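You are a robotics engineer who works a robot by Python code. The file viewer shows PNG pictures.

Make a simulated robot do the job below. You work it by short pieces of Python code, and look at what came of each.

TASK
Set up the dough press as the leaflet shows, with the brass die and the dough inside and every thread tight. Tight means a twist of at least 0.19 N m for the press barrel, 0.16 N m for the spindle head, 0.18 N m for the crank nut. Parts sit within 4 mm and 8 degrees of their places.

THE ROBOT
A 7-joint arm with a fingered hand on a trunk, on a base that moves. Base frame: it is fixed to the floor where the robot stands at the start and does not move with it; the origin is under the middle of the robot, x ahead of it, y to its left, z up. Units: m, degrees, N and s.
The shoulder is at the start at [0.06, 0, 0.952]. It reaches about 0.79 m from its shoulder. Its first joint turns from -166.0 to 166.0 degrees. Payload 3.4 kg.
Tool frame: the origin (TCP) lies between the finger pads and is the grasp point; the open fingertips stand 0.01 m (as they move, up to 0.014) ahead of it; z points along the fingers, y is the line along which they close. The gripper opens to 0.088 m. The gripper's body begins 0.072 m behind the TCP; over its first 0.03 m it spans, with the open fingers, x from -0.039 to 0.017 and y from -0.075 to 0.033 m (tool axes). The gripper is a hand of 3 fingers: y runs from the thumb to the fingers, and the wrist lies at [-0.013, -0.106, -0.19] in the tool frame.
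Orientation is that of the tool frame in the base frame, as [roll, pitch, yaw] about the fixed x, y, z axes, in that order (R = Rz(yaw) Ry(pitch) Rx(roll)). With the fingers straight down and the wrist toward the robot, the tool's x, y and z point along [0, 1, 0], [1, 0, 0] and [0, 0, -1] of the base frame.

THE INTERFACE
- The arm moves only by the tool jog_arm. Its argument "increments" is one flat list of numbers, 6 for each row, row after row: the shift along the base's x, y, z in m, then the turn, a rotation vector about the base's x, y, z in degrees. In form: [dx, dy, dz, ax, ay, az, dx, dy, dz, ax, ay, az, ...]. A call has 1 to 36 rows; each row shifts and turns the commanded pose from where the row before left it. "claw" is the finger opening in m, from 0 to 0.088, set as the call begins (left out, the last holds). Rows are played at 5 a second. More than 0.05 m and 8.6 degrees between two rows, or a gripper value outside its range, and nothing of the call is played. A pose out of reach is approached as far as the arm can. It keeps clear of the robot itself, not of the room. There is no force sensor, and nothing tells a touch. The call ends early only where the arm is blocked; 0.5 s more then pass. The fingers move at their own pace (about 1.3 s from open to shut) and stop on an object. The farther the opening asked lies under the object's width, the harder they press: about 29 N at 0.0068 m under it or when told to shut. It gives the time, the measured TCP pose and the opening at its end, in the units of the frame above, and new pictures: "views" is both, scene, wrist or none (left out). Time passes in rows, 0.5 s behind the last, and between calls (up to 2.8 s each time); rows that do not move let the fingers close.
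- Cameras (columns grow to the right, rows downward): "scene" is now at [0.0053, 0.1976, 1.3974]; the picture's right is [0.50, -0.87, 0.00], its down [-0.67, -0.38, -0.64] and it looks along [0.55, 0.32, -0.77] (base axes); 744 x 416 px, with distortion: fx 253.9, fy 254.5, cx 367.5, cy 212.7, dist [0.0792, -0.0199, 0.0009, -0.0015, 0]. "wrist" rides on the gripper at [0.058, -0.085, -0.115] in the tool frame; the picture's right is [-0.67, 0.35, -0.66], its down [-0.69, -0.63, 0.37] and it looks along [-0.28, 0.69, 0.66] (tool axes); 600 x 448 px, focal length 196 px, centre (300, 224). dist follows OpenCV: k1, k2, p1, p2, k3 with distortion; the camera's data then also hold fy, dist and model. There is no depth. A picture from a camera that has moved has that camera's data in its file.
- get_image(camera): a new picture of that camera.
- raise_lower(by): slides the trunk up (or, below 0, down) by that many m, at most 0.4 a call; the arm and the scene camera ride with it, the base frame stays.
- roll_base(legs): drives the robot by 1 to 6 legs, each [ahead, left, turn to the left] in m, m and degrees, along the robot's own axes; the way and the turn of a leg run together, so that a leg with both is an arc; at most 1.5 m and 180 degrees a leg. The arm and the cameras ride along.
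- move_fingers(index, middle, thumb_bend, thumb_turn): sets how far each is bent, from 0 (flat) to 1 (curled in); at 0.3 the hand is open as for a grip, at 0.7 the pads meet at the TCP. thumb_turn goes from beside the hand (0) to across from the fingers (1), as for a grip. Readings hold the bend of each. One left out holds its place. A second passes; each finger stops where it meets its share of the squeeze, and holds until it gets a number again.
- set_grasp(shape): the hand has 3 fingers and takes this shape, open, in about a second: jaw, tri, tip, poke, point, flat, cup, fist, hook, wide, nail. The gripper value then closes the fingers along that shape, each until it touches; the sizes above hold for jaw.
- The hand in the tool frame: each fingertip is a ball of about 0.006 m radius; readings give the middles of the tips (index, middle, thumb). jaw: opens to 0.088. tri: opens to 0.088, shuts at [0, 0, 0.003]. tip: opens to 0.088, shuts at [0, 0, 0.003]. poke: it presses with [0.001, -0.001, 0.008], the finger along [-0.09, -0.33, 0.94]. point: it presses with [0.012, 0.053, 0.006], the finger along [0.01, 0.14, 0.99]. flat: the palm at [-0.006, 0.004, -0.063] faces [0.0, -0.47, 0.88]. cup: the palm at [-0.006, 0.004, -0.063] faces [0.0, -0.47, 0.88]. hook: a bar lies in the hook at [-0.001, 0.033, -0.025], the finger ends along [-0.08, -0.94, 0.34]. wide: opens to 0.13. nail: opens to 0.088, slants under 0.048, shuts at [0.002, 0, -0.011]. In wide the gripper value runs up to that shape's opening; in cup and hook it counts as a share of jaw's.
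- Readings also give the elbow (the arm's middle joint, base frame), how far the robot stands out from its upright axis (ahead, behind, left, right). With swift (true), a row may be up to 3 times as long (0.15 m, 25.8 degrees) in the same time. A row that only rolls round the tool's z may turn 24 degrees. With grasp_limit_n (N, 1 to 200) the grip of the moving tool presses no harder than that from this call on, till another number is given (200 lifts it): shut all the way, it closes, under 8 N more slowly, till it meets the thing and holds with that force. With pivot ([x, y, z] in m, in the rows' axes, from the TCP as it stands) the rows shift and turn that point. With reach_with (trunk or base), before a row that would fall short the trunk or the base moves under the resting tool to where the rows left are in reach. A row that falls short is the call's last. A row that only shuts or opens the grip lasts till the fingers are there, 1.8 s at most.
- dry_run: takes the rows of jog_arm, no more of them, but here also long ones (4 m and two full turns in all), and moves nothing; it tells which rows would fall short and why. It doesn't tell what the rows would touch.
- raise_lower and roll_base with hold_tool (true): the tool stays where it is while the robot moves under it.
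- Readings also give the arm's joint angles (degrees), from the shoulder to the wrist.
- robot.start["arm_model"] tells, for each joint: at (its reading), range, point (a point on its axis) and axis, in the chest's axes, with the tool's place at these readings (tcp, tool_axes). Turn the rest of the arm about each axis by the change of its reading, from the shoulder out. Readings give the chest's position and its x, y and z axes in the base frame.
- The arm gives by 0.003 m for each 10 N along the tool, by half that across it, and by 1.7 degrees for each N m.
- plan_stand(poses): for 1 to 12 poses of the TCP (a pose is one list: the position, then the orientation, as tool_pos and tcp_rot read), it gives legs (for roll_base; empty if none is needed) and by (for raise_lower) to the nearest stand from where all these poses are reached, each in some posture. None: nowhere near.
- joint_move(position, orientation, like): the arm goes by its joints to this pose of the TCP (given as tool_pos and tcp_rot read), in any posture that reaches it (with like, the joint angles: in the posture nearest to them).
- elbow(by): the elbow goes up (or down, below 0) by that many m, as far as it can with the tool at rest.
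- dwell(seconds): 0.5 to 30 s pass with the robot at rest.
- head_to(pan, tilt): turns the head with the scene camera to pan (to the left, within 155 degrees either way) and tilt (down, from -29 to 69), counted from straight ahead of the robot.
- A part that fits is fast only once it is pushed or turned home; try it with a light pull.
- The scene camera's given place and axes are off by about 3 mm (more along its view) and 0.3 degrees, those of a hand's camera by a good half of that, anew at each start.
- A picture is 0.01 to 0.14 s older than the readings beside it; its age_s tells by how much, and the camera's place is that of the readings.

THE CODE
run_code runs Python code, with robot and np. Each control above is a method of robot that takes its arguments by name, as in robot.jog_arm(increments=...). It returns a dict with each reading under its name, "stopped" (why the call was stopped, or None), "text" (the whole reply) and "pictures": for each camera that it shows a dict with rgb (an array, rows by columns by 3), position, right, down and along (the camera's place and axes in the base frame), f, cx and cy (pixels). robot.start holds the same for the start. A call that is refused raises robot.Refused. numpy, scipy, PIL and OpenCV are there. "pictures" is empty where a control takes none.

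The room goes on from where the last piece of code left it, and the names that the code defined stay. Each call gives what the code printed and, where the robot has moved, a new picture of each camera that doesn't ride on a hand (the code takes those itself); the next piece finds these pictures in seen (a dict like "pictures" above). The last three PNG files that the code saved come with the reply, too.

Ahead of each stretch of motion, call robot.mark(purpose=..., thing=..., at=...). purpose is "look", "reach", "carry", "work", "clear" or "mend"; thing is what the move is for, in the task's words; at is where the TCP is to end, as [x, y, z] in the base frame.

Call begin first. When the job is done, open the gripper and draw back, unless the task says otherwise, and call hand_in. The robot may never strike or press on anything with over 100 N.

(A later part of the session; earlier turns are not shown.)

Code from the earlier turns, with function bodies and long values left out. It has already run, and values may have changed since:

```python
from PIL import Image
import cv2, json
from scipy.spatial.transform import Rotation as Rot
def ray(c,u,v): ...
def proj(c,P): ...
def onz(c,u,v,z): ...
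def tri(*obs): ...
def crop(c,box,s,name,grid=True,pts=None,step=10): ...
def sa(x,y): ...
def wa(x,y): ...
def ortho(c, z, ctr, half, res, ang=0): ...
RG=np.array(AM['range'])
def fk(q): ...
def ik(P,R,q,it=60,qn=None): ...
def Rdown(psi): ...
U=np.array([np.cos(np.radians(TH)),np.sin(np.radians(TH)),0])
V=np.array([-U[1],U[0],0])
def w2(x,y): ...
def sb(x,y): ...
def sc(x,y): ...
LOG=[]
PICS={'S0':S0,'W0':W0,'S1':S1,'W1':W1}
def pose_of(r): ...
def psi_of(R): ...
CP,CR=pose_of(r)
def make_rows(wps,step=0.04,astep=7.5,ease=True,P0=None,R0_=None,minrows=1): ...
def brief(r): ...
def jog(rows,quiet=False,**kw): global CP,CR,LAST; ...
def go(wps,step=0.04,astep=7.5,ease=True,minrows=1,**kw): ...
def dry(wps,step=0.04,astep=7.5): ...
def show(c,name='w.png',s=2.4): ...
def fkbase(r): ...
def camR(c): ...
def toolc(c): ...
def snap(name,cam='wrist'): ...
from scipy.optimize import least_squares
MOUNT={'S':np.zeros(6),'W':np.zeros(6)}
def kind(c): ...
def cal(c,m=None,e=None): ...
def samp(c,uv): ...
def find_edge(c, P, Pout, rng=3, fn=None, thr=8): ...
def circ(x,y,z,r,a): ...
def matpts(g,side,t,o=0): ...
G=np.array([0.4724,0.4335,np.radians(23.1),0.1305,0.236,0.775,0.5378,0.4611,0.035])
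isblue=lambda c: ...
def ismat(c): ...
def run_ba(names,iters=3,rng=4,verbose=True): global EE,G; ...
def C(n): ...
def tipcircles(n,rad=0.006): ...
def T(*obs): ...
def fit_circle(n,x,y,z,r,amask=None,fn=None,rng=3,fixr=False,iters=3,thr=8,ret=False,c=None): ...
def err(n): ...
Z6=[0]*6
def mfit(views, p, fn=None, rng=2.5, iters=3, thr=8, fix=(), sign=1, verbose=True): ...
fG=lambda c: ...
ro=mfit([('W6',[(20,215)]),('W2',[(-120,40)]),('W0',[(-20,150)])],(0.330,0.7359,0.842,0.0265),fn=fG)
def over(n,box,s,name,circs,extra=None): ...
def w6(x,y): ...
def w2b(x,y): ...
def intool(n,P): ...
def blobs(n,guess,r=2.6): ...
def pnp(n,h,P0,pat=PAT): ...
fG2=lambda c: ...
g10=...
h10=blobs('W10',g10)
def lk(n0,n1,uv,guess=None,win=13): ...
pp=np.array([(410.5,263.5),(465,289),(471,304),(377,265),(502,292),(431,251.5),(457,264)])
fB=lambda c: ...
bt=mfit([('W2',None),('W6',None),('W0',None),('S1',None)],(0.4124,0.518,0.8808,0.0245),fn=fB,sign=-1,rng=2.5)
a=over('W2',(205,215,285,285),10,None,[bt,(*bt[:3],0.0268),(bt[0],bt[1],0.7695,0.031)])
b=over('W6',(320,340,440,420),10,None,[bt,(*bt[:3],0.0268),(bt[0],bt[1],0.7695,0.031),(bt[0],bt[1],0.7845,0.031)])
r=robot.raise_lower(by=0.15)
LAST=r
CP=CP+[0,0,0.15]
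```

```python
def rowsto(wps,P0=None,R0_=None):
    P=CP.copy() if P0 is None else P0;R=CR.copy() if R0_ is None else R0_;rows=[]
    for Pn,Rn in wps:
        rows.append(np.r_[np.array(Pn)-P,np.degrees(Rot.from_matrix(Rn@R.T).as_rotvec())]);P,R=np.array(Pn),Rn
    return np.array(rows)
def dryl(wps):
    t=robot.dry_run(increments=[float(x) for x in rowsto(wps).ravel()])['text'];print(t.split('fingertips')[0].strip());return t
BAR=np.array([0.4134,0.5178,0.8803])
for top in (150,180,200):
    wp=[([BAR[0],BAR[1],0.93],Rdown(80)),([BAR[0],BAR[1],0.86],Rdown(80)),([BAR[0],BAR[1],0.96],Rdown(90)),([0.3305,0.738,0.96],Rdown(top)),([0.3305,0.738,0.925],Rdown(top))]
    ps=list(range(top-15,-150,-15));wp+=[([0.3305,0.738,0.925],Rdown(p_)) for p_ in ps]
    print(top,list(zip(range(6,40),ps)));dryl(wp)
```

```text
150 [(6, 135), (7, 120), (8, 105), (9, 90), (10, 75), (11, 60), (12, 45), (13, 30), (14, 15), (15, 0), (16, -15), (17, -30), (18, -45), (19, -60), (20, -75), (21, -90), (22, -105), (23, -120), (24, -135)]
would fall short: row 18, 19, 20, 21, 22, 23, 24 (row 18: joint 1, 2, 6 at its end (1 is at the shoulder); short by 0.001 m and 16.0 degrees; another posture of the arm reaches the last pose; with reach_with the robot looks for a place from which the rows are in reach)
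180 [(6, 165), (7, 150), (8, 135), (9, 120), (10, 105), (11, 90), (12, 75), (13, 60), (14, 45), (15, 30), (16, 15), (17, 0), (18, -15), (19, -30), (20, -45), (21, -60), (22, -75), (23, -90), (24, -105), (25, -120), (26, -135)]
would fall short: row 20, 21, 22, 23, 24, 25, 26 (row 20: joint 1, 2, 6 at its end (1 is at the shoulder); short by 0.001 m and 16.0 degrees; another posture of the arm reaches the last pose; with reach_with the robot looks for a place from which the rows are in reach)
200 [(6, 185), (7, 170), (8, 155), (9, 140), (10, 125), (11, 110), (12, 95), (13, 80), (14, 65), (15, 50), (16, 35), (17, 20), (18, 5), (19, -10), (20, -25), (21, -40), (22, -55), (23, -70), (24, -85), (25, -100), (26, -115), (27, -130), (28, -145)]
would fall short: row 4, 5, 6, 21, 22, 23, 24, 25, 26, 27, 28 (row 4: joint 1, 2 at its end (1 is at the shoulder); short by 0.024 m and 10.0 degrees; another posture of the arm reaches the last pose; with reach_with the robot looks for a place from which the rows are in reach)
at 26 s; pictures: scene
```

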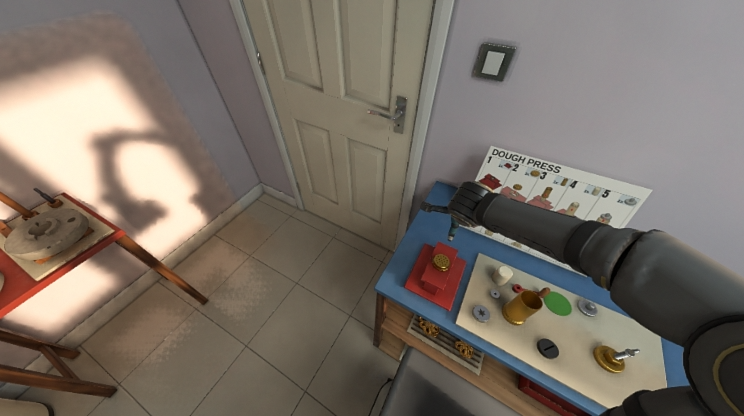

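```python
def tochest(P,R,r=None):
    r=r or LAST;Cx=np.array(r['chest axes']).T;return Cx.T@(np.array(P)-r['chest position']),Cx.T@R
def frchest(p,r=None):
    r=r or LAST;return np.array(r['chest position'])+(np.array(r['chest axes']).T@np.array(p).T).T
qa=np.array(LAST['joint angles'])
for ps in (20,60,90):
    Pc,Rc=tochest([BAR[0],BAR[1],0.96],Rdown(ps))
    qb,ok=ik(Pc,Rc,[0,15,0,115,0,20,0],300);print(ps,ok,qb.round(0))
    for f in np.linspace(0,1,9):
        p_,R_,pts,_=fk(qa+(qb-qa)*f);P=frchest(p_);print('   ',P.round(3),'u %.2f v %.2f'%(P@U,P@V),'wrist',frchest(pts[5]).round(2),'elb',frchest(pts[3]).round(2))
```

```text
20 True [ 27.   4.  17. 134.  32.   6. -38.]
    [0.334 0.741 1.023] u 0.60 v 0.55 wrist [0.24 0.69 1.21] elb [0.17 0.41 1.33]
    [0.338 0.712 1.049] u 0.59 v 0.52 wrist [0.26 0.65 1.24] elb [0.14 0.38 1.34]
    [0.34  0.688 1.067] u 0.58 v 0.50 wrist [0.26 0.62 1.26] elb [0.11 0.37 1.35]
    [0.345 0.669 1.073] u 0.58 v 0.48 wrist [0.27 0.6  1.26] elb [0.08 0.37 1.36]
    [0.355 0.65  1.065] u 0.58 v 0.46 wrist [0.28 0.58 1.25] elb [0.06 0.38 1.36]
    [0.37  0.628 1.045] u 0.59 v 0.43 wrist [0.29 0.56 1.23] elb [0.05 0.4  1.36]
    [0.387 0.599 1.018] u 0.59 v 0.40 wrist [0.3  0.53 1.21] elb [0.06 0.41 1.36]
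    [0.403 0.562 0.989] u 0.59 v 0.36 wrist [0.31 0.5  1.18] elb [0.07 0.42 1.36]
    [0.413 0.518 0.96 ] u 0.58 v 0.31 wrist [0.32 0.47 1.15] elb [0.09 0.41 1.36]
60 True [ 52.  15.  34. 123.  47.  32. -96.]
    [0.334 0.741 1.023] u 0.60 v 0.55 wrist [0.24 0.69 1.21] elb [0.17 0.41 1.33]
    [0.347 0.694 1.059] u 0.59 v 0.50 wrist [0.26 0.65 1.25] elb [0.13 0.38 1.35]
    [0.352 0.656 1.079] u 0.58 v 0.46 wrist [0.27 0.62 1.28] elb [0.1  0.37 1.35]
    [0.354 0.626 1.077] u 0.57 v 0.43 wrist [0.28 0.6  1.28] elb [0.07 0.38 1.36]
    [0.359 0.601 1.057] u 0.57 v 0.41 wrist [0.3  0.58 1.27] elb [0.06 0.4  1.36]
    [0.366 0.579 1.026] u 0.57 v 0.39 wrist [0.32 0.55 1.24] elb [0.07 0.42 1.36]
    [0.376 0.558 0.993] u 0.57 v 0.36 wrist [0.35 0.52 1.2 ] elb [0.09 0.42 1.36]
    [0.39  0.539 0.967] u 0.57 v 0.34 wrist [0.37 0.47 1.17] elb [0.12 0.41 1.35]
    [0.413 0.518 0.96 ] u 0.58 v 0.31 wrist [0.37 0.42 1.15] elb [0.13 0.38 1.35]
90 True [  52.   26.   34.  109.   30.   51. -107.]
    [0.334 0.741 1.023] u 0.60 v 0.55 wrist [0.24 0.69 1.21] elb [0.17 0.41 1.33]
    [0.36  0.688 1.073] u 0.60 v 0.49 wrist [0.26 0.65 1.26] elb [0.13 0.38 1.35]
    [0.371 0.641 1.098] u 0.59 v 0.44 wrist [0.27 0.63 1.29] elb [0.09 0.38 1.36]
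    [0.375 0.604 1.096] u 0.58 v 0.41 wrist [0.29 0.61 1.29] elb [0.07 0.4  1.36]
    [0.379 0.574 1.07 ] u 0.58 v 0.38 wrist [0.31 0.6  1.28] elb [0.07 0.43 1.36]
    [0.382 0.548 1.029] u 0.57 v 0.35 wrist [0.35 0.58 1.24] elb [0.09 0.44 1.36]
    [0.383 0.529 0.986] u 0.56 v 0.33 wrist [0.39 0.53 1.2 ] elb [0.13 0.44 1.35]
    [0.389 0.521 0.958] u 0.56 v 0.32 wrist [0.41 0.48 1.17] elb [0.16 0.41 1.34]
    [0.413 0.518 0.96 ] u 0.58 v 0.31 wrist [0.43 0.41 1.15] elb [0.17 0.36 1.32]
at 26 s; pictures: none, as the robot has not moved
```

```python
def ik_fix(P,R,q,j=2,val=0):
    q=np.array(q,float);idx=[i for i in range(7) if i!=j];q[j]=val
    def f(x):
        qq=q.copy();qq[idx]=x;p,Rc,_,_=fk(qq);return np.r_[p-P,0.3*Rot.from_matrix(Rc@R.T).as_rotvec()]
    s=least_squares(f,q[idx],bounds=(RG[idx,0],RG[idx,1]));q[idx]=s.x;return q,s.cost<1e-8
Rb=Rdown(100);Pb=np.array([BAR[0],BAR[1],0.94])
qb,ok=ik_fix(*tochest(Pb,Rb),[20,25,0,110,50,50,-100]);print(qb.round(0),ok)
for f in np.linspace(0,1,11):
    p_,R_,pts,_=fk(qa+(qb-qa)*f);P=frchest(p_);print('   ',P.round(3),'u %.2f v %.2f'%(P@U,P@V),'wrist',frchest(pts[5]).round(2),'elb',frchest(pts[3]).round(2))
def jmove(P,R,like):
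    global CP,CR,LAST
    r=robot.joint_move(position=[float(x) for x in P],orientation=[float(x) for x in Rot.from_matrix(R).as_euler('xyz',degrees=True)],like=[float(x) for x in like])
    CP,CR=np.array(P,float),R.copy();LAST=r;LOG.append(r);brief(r);return r
if ok:
    jmove(Pb,Rb,qb);print(LAST['text']);show(snap('W11'))
```

```text
[  22.   28.    0.  105.   43.   62. -124.] True
    [0.334 0.741 1.023] u 0.60 v 0.55 wrist [0.24 0.69 1.21] elb [0.17 0.41 1.33]
    [0.356 0.694 1.057] u 0.60 v 0.50 wrist [0.26 0.66 1.25] elb [0.14 0.39 1.34]
    [0.366 0.651 1.08 ] u 0.59 v 0.45 wrist [0.28 0.64 1.28] elb [0.11 0.38 1.35]
    [0.369 0.615 1.09 ] u 0.58 v 0.42 wrist [0.29 0.62 1.29] elb [0.09 0.39 1.36]
    [0.369 0.588 1.088] u 0.57 v 0.39 wrist [0.3  0.61 1.29] elb [0.07 0.41 1.36]
    [0.369 0.566 1.073] u 0.56 v 0.37 wrist [0.32 0.6  1.28] elb [0.07 0.43 1.36]
    [0.372 0.549 1.049] u 0.56 v 0.36 wrist [0.35 0.58 1.26] elb [0.08 0.45 1.36]
    [0.376 0.536 1.018] u 0.56 v 0.34 wrist [0.38 0.55 1.24] elb [0.11 0.46 1.35]
    [0.382 0.526 0.985] u 0.56 v 0.33 wrist [0.41 0.52 1.2 ] elb [0.14 0.46 1.34]
    [0.393 0.521 0.957] u 0.57 v 0.32 wrist [0.43 0.47 1.16] elb [0.17 0.44 1.33]
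    [0.413 0.518 0.94 ] u 0.58 v 0.31 wrist [0.44 0.42 1.13] elb [0.19 0.41 1.32]
t 30.1 pos [0.4131 0.5176 0.9397] psi 100.0 rot [179.9, 0.0, -170.0] w 0.0711 stop None 
   err mm [-0.3 -0.2 -0.3] rot err [ 0.1   0.02 -0.  ] q [22.5, 28.1, 0.9, 104.5, 42.2, 61.5, -124.1] 
   tips [[0.0046, 0.0396, 0.0042], [-0.0086, 0.0402, 0.0024], [0.0001, -0.0409, 0.0034]] bend [0.39, 0.39, 0.37, 0.99]
time: 30.1
tool_pos: [0.4131, 0.5176, 0.9397]
tcp_rot: [179.9, 0.0, -170.0]
width: 0.0711
shape: jaw
bend: [0.39, 0.39, 0.37, 0.99]
fingertips: [[0.0046, 0.0396, 0.0042], [-0.0086, 0.0402, 0.0024], [0.0001, -0.0409, 0.0034]]
joint angles: [22.5, 28.1, 0.9, 104.5, 42.2, 61.5, -124.1]
elbow: [0.196, 0.4091, 1.3129]
trunk travel left (down, up): [-0.575, 0.015]
robot x, y, heading: [-0.0162, 0.3813, 23.1]
stands out: [0.496, 0.258, 0.269, 0.264]
chest position: [-0.015, 0.3825, 1.1006]
chest axes: [[0.9195, 0.3931, 0.0002], [-0.3931, 0.9195, -0.0003], [-0.0003, 0.0002, 1.0]]
head pan, tilt: [29.8, 50.3]
W11 rest pose [0.4139 0.5175 0.9403] psi 99.77 err mm [ 0.5 -0.3  0.3] rot err [-0.   -0.13 -0.23]
at 30 s; pictures: scene, w.png
```

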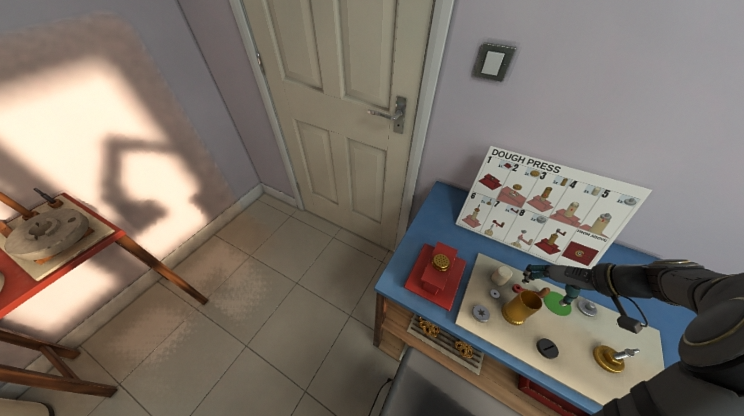

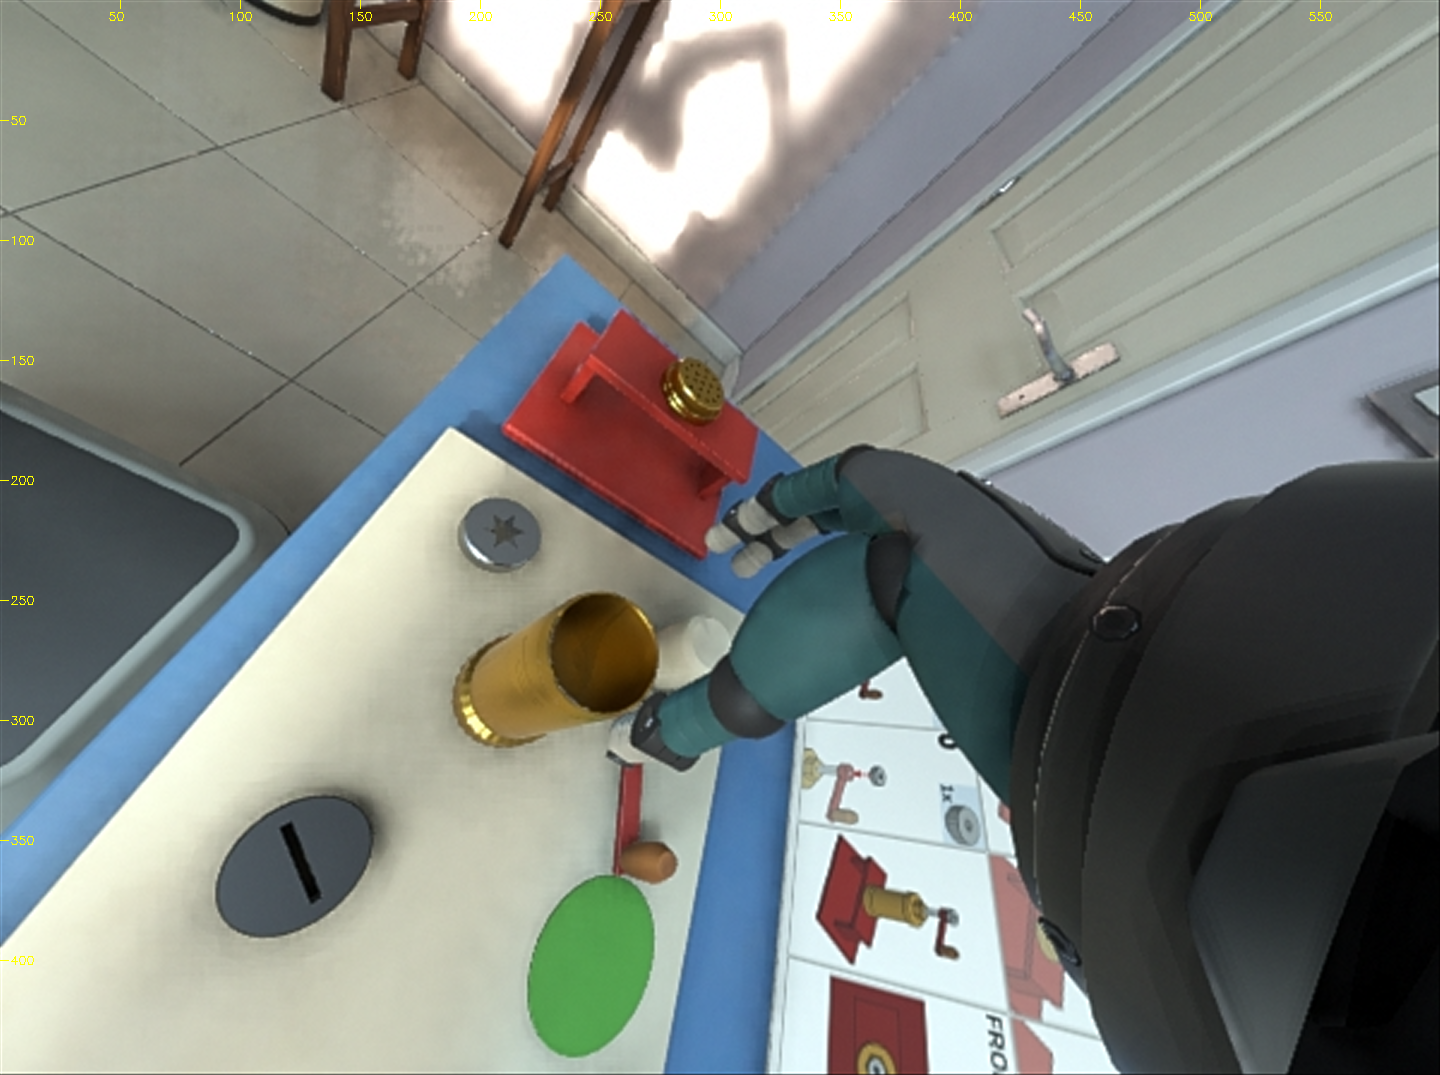

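```python
PICS['S5']=seen['scene']
def run_ba(names,iters=2,rng=3,verbose=False,sp=.0007,sr=.1):
    global G
    for n in names: EE.setdefault(n,np.zeros(6))
    for it in range(iters):
        obs=[]
        for n in names:
            c=cal(PICS[n],e=EE[n])
            for side in range(4):
                t=np.linspace(-.97,.97,90 if side<2 else 50)
                e,nn,ok,ci,co=find_edge(c,matpts(G,side,t),matpts(G,side,t,.002),rng if it==0 else 2.5,fn=lambda c:c[...,0])
                ok&=isblue(co)&ismat(ci)
                if ok.sum()>3: obs.append((n,side,t[ok],e[ok],nn[ok]))
            a=np.linspace(0,2*np.pi,50)
            e,nn,ok,ci,co=find_edge(c,circ(G[6],G[7],G[5],G[8],a),circ(G[6],G[7],G[5],G[8]+.002,a),rng if it==0 else 2.5,fn=lambda c:-c[...,0])
            ok&=(ci[:,1]>1.4*ci[:,0])&(ci[:,1]>1.4*ci[:,2])&ismat(co)
            if ok.sum()>3: obs.append((n,4,a[ok],e[ok],nn[ok]))
        keys=list(PTS)
        def res(x,split=False):
            g=x[:9];m={'S':x[9:15],'W':x[15:21]};out=[];cs={}
            for i,n in enumerate(names): cs[n]=cal(PICS[n],m[kind(PICS[n])],x[23+6*i:29+6*i])
            for n,side,t,e,nn in obs:
                P=matpts(g,side,t) if side<4 else circ(g[6],g[7],g[5],g[8],t)
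                b=0 if side==4 else (x[21] if n[0]=='S' else x[22])
                out.append((((proj(cs[n],P)-e)*nn).sum(1)+b)/0.7)
            if split: return out
            X=x[23+6*len(names):].reshape(-1,3)
            for k,P in zip(keys,X):
                for n,u,v in PTS[k]:
                    if n in cs: out.append((proj(cs[n],P)[0]-[u,v])/0.35)
            out+=[x[9:12]/.003,x[12:15]/np.radians(.3),x[15:18]/.0018,x[18:21]/np.radians(.22),x[21:23]/0.3]
            E=x[23:23+6*len(names)].reshape(-1,6);out+=[(E[:,:3]/sp).ravel(),(E[:,3:]/np.radians(sr)).ravel()]
            return np.concatenate(out)
        x0=np.r_[G,MOUNT['S'],MOUNT['W'],0,0,np.concatenate([EE[n] for n in names]),np.array([T(*PTS[k])[0] for k in keys]).ravel()]
        xs=np.ones(len(x0))*1e-3;xs[21:23]=.3
        sol=least_squares(res,x0,loss='soft_l1',f_scale=2,x_scale=xs,max_nfev=12)
        x=sol.x;G=x[:9];MOUNT['S']=x[9:15];MOUNT['W']=x[15:21]
        for i,n in enumerate(names): EE[n]=x[23+6*i:29+6*i]
    sd=np.sqrt(np.diag(np.linalg.inv(sol.jac.T@sol.jac)))
    print('G',G,'th',np.degrees(G[2]),'sd z',sd[5],'bias',x[21:23])
    for k,i in (('S',9),('W',15)): print(k,'mm',(MOUNT[k][:3]*1e3).round(2),'deg',np.degrees(MOUNT[k][3:]).round(3),'sd',(sd[i:i+3]*1e3).round(2),np.degrees(sd[i+3:i+6]).round(3))
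    for k in keys: print(k,*T(*PTS[k]))
    if verbose:
        for n in names: print(n,(EE[n][:3]*1e3).round(2),np.degrees(EE[n][3:]).round(3))
PTS={}
c=PICS['W11']
crop(c,(200,115,330,235),10,'a.png');crop(c,(325,290,470,448),8,'b.png')
for top in (180,200,220):
    wp=[([BAR[0],BAR[1],0.93],Rdown(100)),([BAR[0],BAR[1],0.86],Rdown(100)),([BAR[0],BAR[1],0.96],Rdown(110)),([0.3305,0.738,0.96],Rdown(top)),([0.3305,0.738,0.925],Rdown(top))]
    ps=list(range(top-20,-170,-20));wp+=[([0.3305,0.738,0.925],Rdown(p_)) for p_ in ps]
    print(top,list(zip(range(6,40),ps)));dryl(wp)
```

```text
180 [(6, 160), (7, 140), (8, 120), (9, 100), (10, 80), (11, 60), (12, 40), (13, 20), (14, 0), (15, -20), (16, -40), (17, -60), (18, -80), (19, -100), (20, -120), (21, -140), (22, -160)]
would fall short: row 22 (row 22: joint 6, 7 at its end (1 is at the shoulder); short by 0.002 m and 14.0 degrees; another posture of the arm reaches the last pose; with reach_with the robot looks for a place from which the rows are in reach)
200 [(6, 180), (7, 160), (8, 140), (9, 120), (10, 100), (11, 80), (12, 60), (13, 40), (14, 20), (15, 0), (16, -20), (17, -40), (18, -60), (19, -80), (20, -100), (21, -120), (22, -140), (23, -160)]
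would fall short: row 23 (row 23: joint 6, 7 at its end (1 is at the shoulder); short by 0.002 m and 14.0 degrees; another posture of the arm reaches the last pose; with reach_with the robot looks for a place from which the rows are in reach)
220 [(6, 200), (7, 180), (8, 160), (9, 140), (10, 120), (11, 100), (12, 80), (13, 60), (14, 40), (15, 20), (16, 0), (17, -20), (18, -40), (19, -60), (20, -80), (21, -100), (22, -120), (23, -140), (24, -160)]
would fall short: row 24 (row 24: joint 6, 7 at its end (1 is at the shoulder); short by 0.002 m and 14.0 degrees; another posture of the arm reaches the last pose; with reach_with the robot looks for a place from which the rows are in reach)
at 30 s; pictures: scene, a.png, b.png
```

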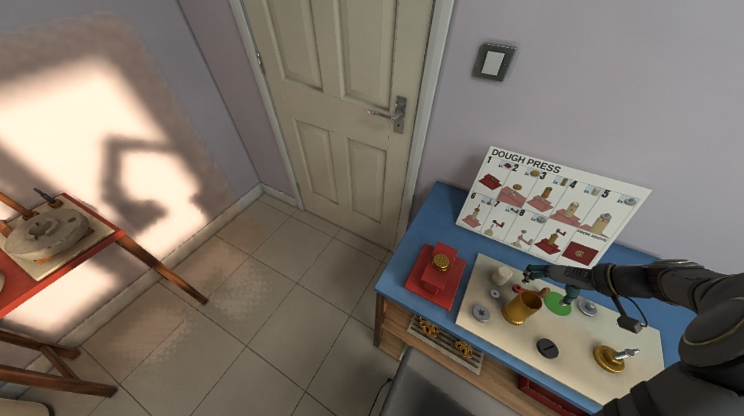

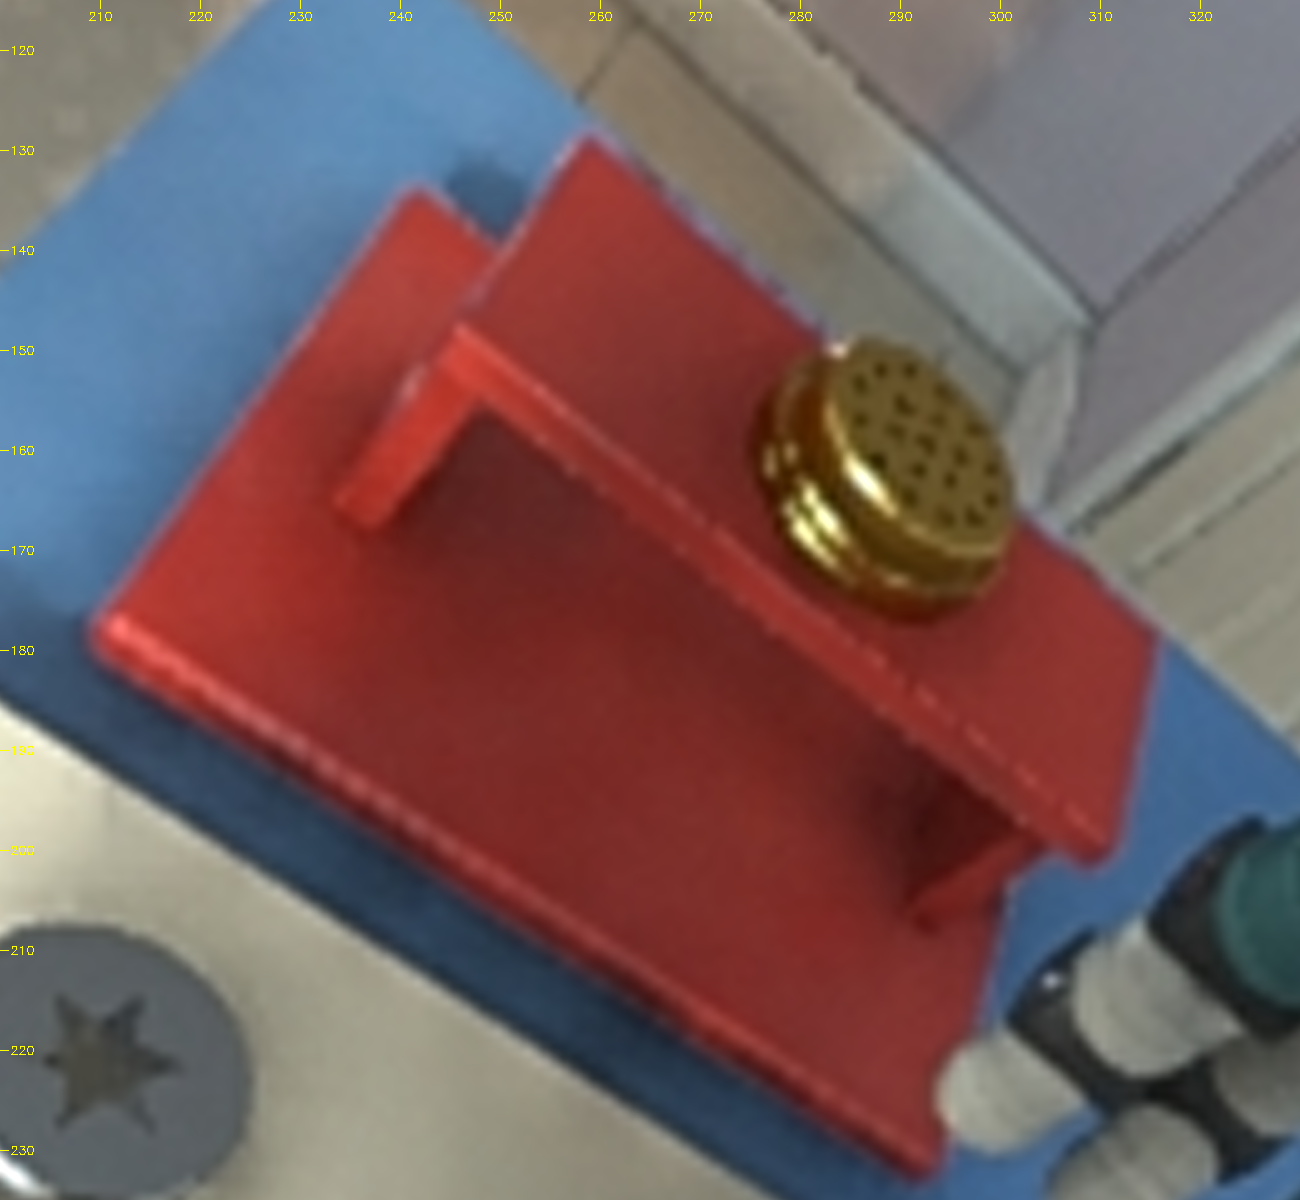

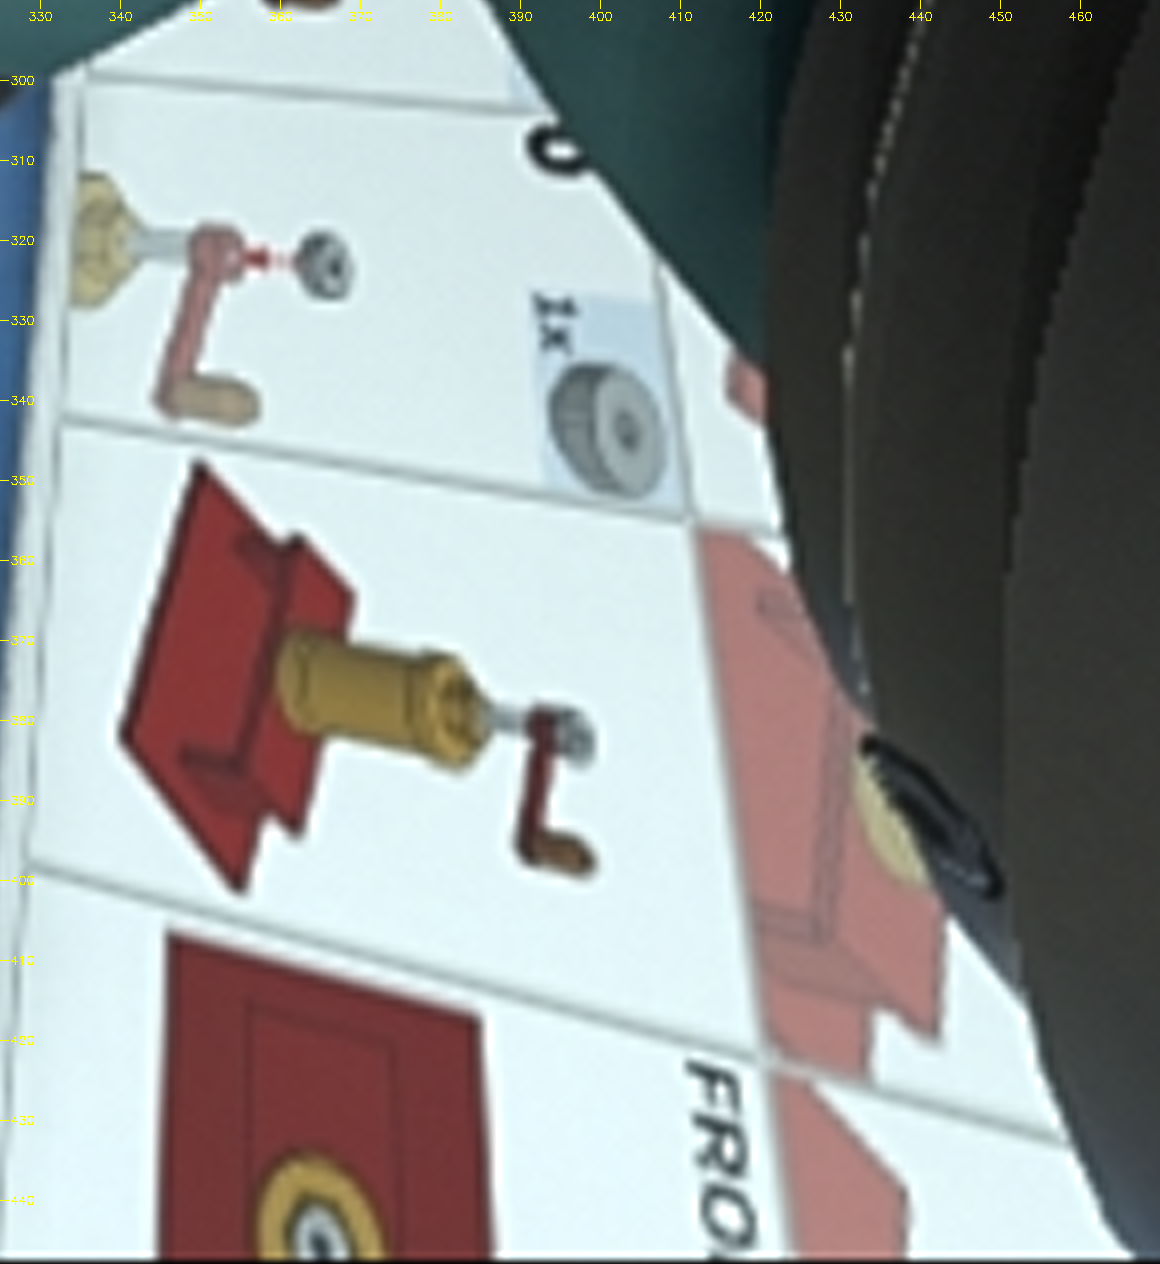

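```python
PTS={'die':[('W10',*h10[0]),('W11',292.6,159.3)],
 'die0':[('W3',257.0,266.2),('W4',215+687/9,200+542/9),('S1',691.7,315.2)],
 'star':[('W11',210.2,221.3),('W6',303.6,393.1),('W2',175.4,277.6),('W0',169,157),('S1',502.4,291.6),('W10',763/2.4,968/2.4)],
 'nut':[('W2',203,233.4),('W6',328.6,333.5),('W10',340.8,338.8),('S1',517.3,270.3),('W0',191.1,141.6)]}
run_ba(['S0','S1','S3','S5','W0','W1','W2','W3','W4','W6','W10','W11'],verbose=True)
bt=mfit([('W2',None),('W6',None),('W0',None),('S1',None),('W11',None)],bt,fn=fB,sign=-1,rng=2.5)
mfit([('W11',None)],bt,fn=fB,sign=-1,rng=2.5,fix=(2,))
ro=mfit([('W6',[(20,215)]),('W2',[(-120,40)]),('W0',[(-20,150)])],ro,fn=fG)
```

```text
G [0.4774 0.4326 0.4034 0.1346 0.2393 0.768  0.5478 0.4626 0.0365] th 23.11190811066856 sd z 0.0019515386722041572 bias [0.1392 0.1641]
S mm [1.52 1.22 3.25] deg [ 0.086  0.074 -0.114] sd [1.24 1.84 1.95] [0.113 0.09  0.092]
W mm [ 0.01  1.07 -2.69] deg [-0.058 -0.095 -0.107] sd [1.26 0.84 1.33] [0.077 0.082 0.077]
die [0.3288 0.7396 0.8534] [0.0004, 0.0004]
die0 [0.6255 0.2995 0.7825] [0.0001, 0.0001, 0.0002]
star [0.3359 0.5741 0.7825] [0.0005, 0.0005, 0.0002, 0.0012, 0.0005, 0.0001]
nut [0.4168 0.5852 0.7813] [0.0004, 0.0001, 0.0003, 0.0002, 0.0004]
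S0 [ 0.05 -0.06 -0.06] [-0.007  0.021 -0.031]
S1 [-0.28 -0.04  0.04] [ 0.004 -0.031 -0.028]
S3 [0.09 0.11 0.07] [0.004 0.007 0.012]
S5 [0.22 0.06 0.11] [0.009 0.011 0.035]
W0 [ 0.43  0.   -0.86] [-0.012  0.085 -0.07 ]
W1 [ 0.19 -0.06  0.02] [0.017 0.045 0.012]
W2 [ 0.28 -1.01  0.59] [0.107 0.067 0.118]
W3 [ 0.31  0.77 -0.1 ] [-0.071  0.028  0.005]
W4 [-0.42 -0.09 -0.06] [ 0.02  -0.028  0.006]
W6 [-0.01 -0.01  0.33] [-0.034 -0.04  -0.035]
W10 [-1.    0.44  0.08] [-0.006 -0.111  0.006]
W11 [ 0.06  0.03 -0.41] [-0.026 -0.073 -0.055]
fit [0.4122 0.5196 0.8809 0.0243] n 708 rms 0.46
fit [0.4118 0.5198 0.8809 0.0245] n 141 rms 0.67
fit [0.3297 0.7386 0.8435 0.0267] n 188 rms 0.34
at 30 s; pictures: none, as the robot has not moved
```

```python
RING=np.array([0.3295,0.7390,0.8435]);BAR=np.array([0.4120,0.5197,0.8809])
Pg=np.array([BAR[0],BAR[1],0.863])-Rb@np.array([-0.001,-0.001,0])
robot.mark(purpose='reach',thing='press barrel',at=Pg.tolist())
go([(Pg+[0,0,0.035],Rb),(Pg,Rb)],step=0.018,claw=0.074)
c=snap('W12')
jog(Z6,claw=0.0,grasp_limit_n=18)
c=snap('W13')
a=over('W12',(190,200,340,330),7,None,[bt]);b=over('W13',(190,200,340,330),7,None,[bt]);Image.fromarray(np.hstack([a,b])).save('a.png')
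```

```text
t 31.8 pos [0.4109 0.5187 0.8631] psi 100.0 rot [179.8, 0.0, -170.0] w 0.076 stop None 
   err mm [ 0.1 -1.8  0.1] rot err [ 0.2   0.03 -0.  ] q [24.1, 38.9, 3.0, 104.6, 45.6, 52.9, -132.1] 
   tips [[0.0048, 0.0429, 0.0036], [-0.0095, 0.0433, 0.0024], [-0.001, -0.043, 0.0034]] bend [0.36, 0.37, 0.35, 0.98]
W12 rest pose [0.412  0.5195 0.8626] psi 99.92 err mm [ 1.2 -1.  -0.4] rot err [-0.12 -0.24 -0.08]
t 33.9 pos [0.4107 0.5186 0.8631] psi 99.9 rot [179.9, 0.0, -170.1] w 0.0444 stop None 
   err mm [-0.1 -1.9  0.1] rot err [ 0.1   0.02 -0.1 ] q [24.1, 38.9, 2.9, 104.7, 45.6, 52.8, -132.1] 
   tips [[0.0062, 0.0281, 0.0032], [-0.0093, 0.0281, 0.0024], [-0.0001, -0.0306, 0.0028]] bend [0.5, 0.5, 0.49, 1.0]
W13 rest pose [0.4117 0.5195 0.8625] psi 99.90 err mm [ 0.9 -1.  -0.5] rot err [-0.18 -0.24 -0.1 ]
at 34 s; pictures: scene
```

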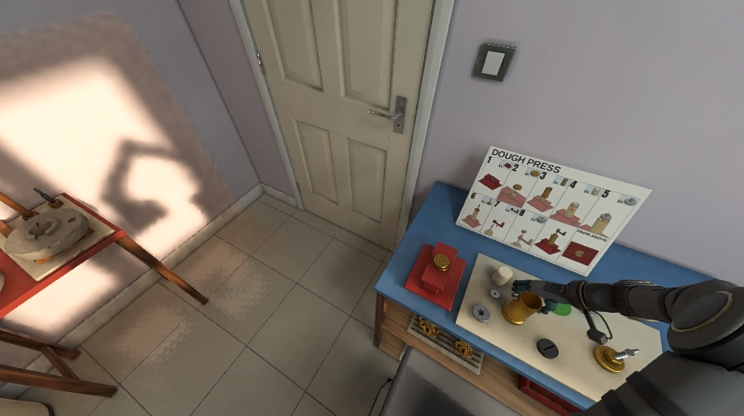

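```python
a=over('W12',(190,200,340,330),6,None,[bt,(bt[0],bt[1],0.768,0.0305)]);b=over('W13',(190,200,340,330),6,None,[bt,(bt[0],bt[1],0.768,0.0305)]);Image.fromarray(np.hstack([a,b])).save('d.png')
for n in ('W12','W13'):
    q=mfit([(n,[(120,260)])],bt,fn=fB,sign=-1,rng=3,fix=(2,3));print(intool(n,q[:3]))
```

```text
fit [0.4104 0.5185 0.8809 0.0243] n 47 rms 0.56
[ 0.0017 -0.0008 -0.0183]
fit [0.4103 0.5191 0.8809 0.0243] n 38 rms 0.74
[ 0.0014 -0.0002 -0.0184]
at 34 s; pictures: d.png
```

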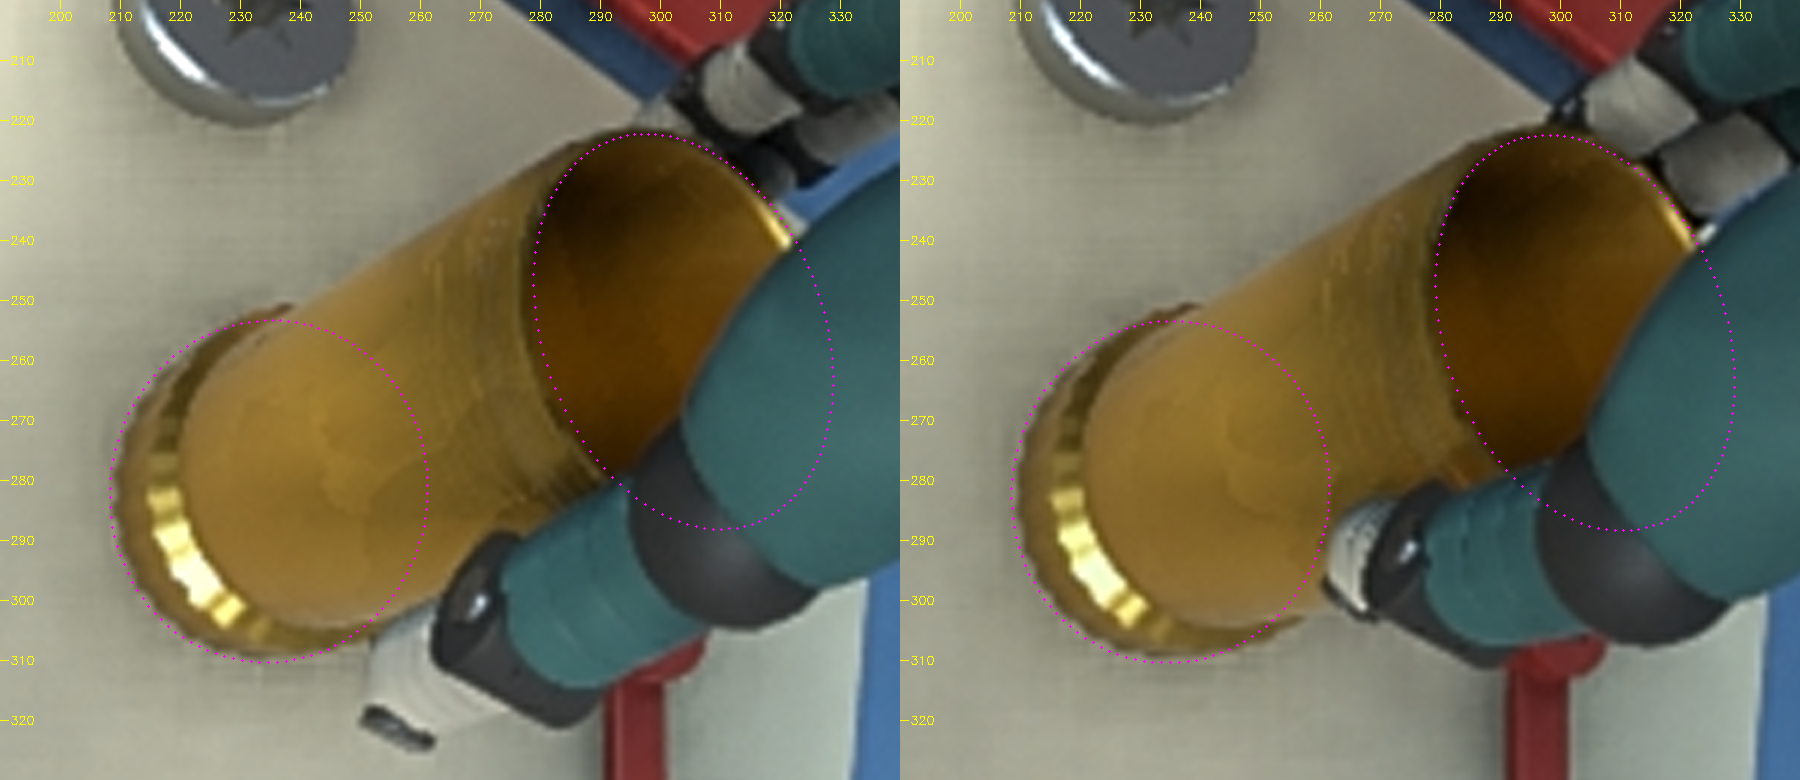

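```python
off=np.array([0.0,-0.0003,0])
Rt=Rdown(210);Pt=np.array([RING[0],RING[1],0.960])-Rt@off
robot.mark(purpose='carry',thing='press barrel',at=[float(Pt[0]),float(Pt[1]),0.937])
wp=[(CP+[0,0,0.04],Rdown(102)),([0.405,0.54,0.965],Rdown(120)),([0.37,0.63,0.985],Rdown(160)),([Pt[0]+0.003,Pt[1]-0.01,0.982],Rdown(200)),(Pt+[0,0,0.012],Rdown(208)),(Pt,Rt)]
dry(wp,0.03,7.5)
go(wp,step=0.03,astep=7.5)
c=snap('W14');show(c);print(LAST['text'])
```

```text
every row is in reach
fingertips at the last pose, as now bent (base frame): [[0.308, 0.72, 0.957], [0.3, 0.734, 0.957], [0.355, 0.754, 0.957]]
t 38.2 pos [0.3293 0.7384 0.9595] psi -150.1 rot [-180.0, -0.2, -60.1] w 0.0405 stop None 
   err mm [ 0.1 -0.5 -0.5] rot err [-0.17 -0.1  -0.1 ] q [-14.5, 59.5, 20.0, 49.3, -3.5, 107.6, -156.3] 
   tips [[0.0062, 0.0265, 0.0023], [-0.0087, 0.0281, 0.0042], [-0.0001, -0.0306, 0.0028]] bend [0.51, 0.49, 0.54, 1.0]
W14 rest pose [0.3312 0.7385 0.9597] psi -150.09 err mm [ 1.9 -0.3 -0.3] rot err [-0.   -0.14 -0.09]
time: 38.2
tool_pos: [0.3293, 0.7384, 0.9595]
tcp_rot: [-180.0, -0.2, -60.1]
width: 0.0405
shape: jaw
bend: [0.51, 0.49, 0.54, 1.0]
fingertips: [[0.0062, 0.0265, 0.0023], [-0.0087, 0.0281, 0.0042], [-0.0001, -0.0306, 0.0028]]
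joint angles: [-14.5, 59.5, 20.0, 49.3, -3.5, 107.6, -156.3]
elbow: [0.2237, 0.5634, 1.207]
joints allow a turn about the tool's z of: [150.0, -20.0]
trunk travel left (down, up): [-0.575, 0.015]
robot x, y, heading: [-0.0162, 0.3813, 23.1]
stands out: [0.621, 0.258, 0.27, 0.264]
chest position: [-0.0156, 0.383, 1.1018]
chest axes: [[0.9195, 0.3932, -0.0004], [-0.3932, 0.9195, -0.0011], [-0.0001, 0.0011, 1.0]]
head pan, tilt: [29.8, 50.3]
at 38 s; pictures: scene, w.png
```

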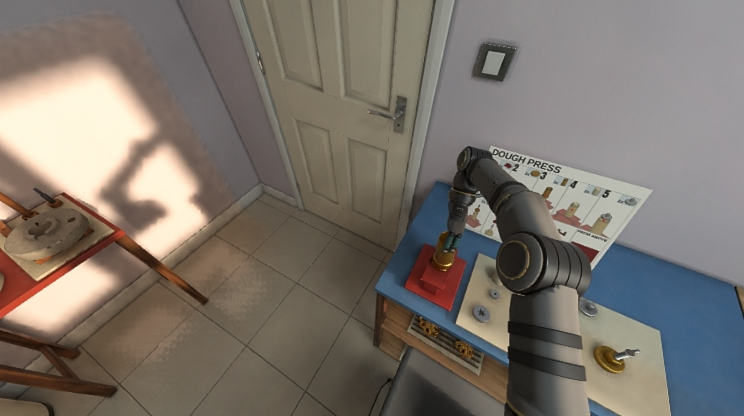

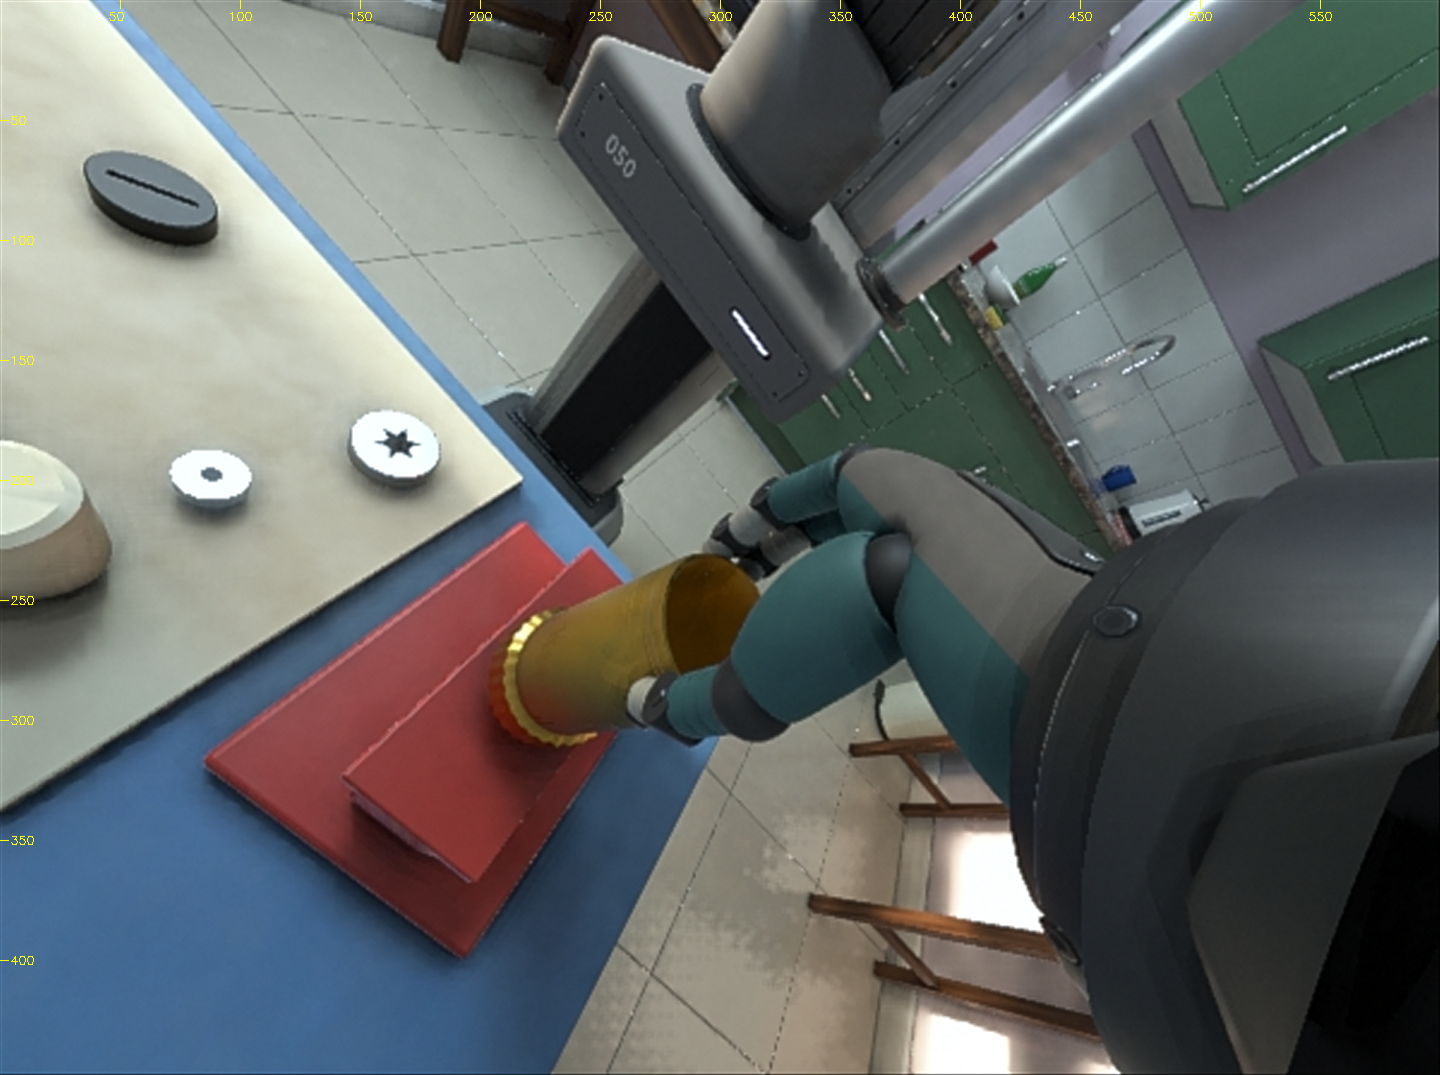

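```python
PICS['S6']=seen['scene']
t,R=toolc(PICS['W14']);top=t+R@np.array([0.0,-0.0003,-0.0184]);bot=top-[0,0,0.1129]
a=over('W13',(190,200,340,330),6,None,[bt,(bt[0],bt[1],0.768,0.0305)]);b=over('W14',(190,200,340,330),6,None,[(*top,0.0243),(*bot,0.0305)]);Image.fromarray(np.hstack([a,b])).save('a.png')
over('S6',(410,215,480,295),14,'b.png',[(*top,0.0265),(*bot,0.0305),ro]);
crop(PICS['W14'],(190,210,330,325),10,'c.png');
```

```text
at 38 s; pictures: a.png, b.png, c.png
```

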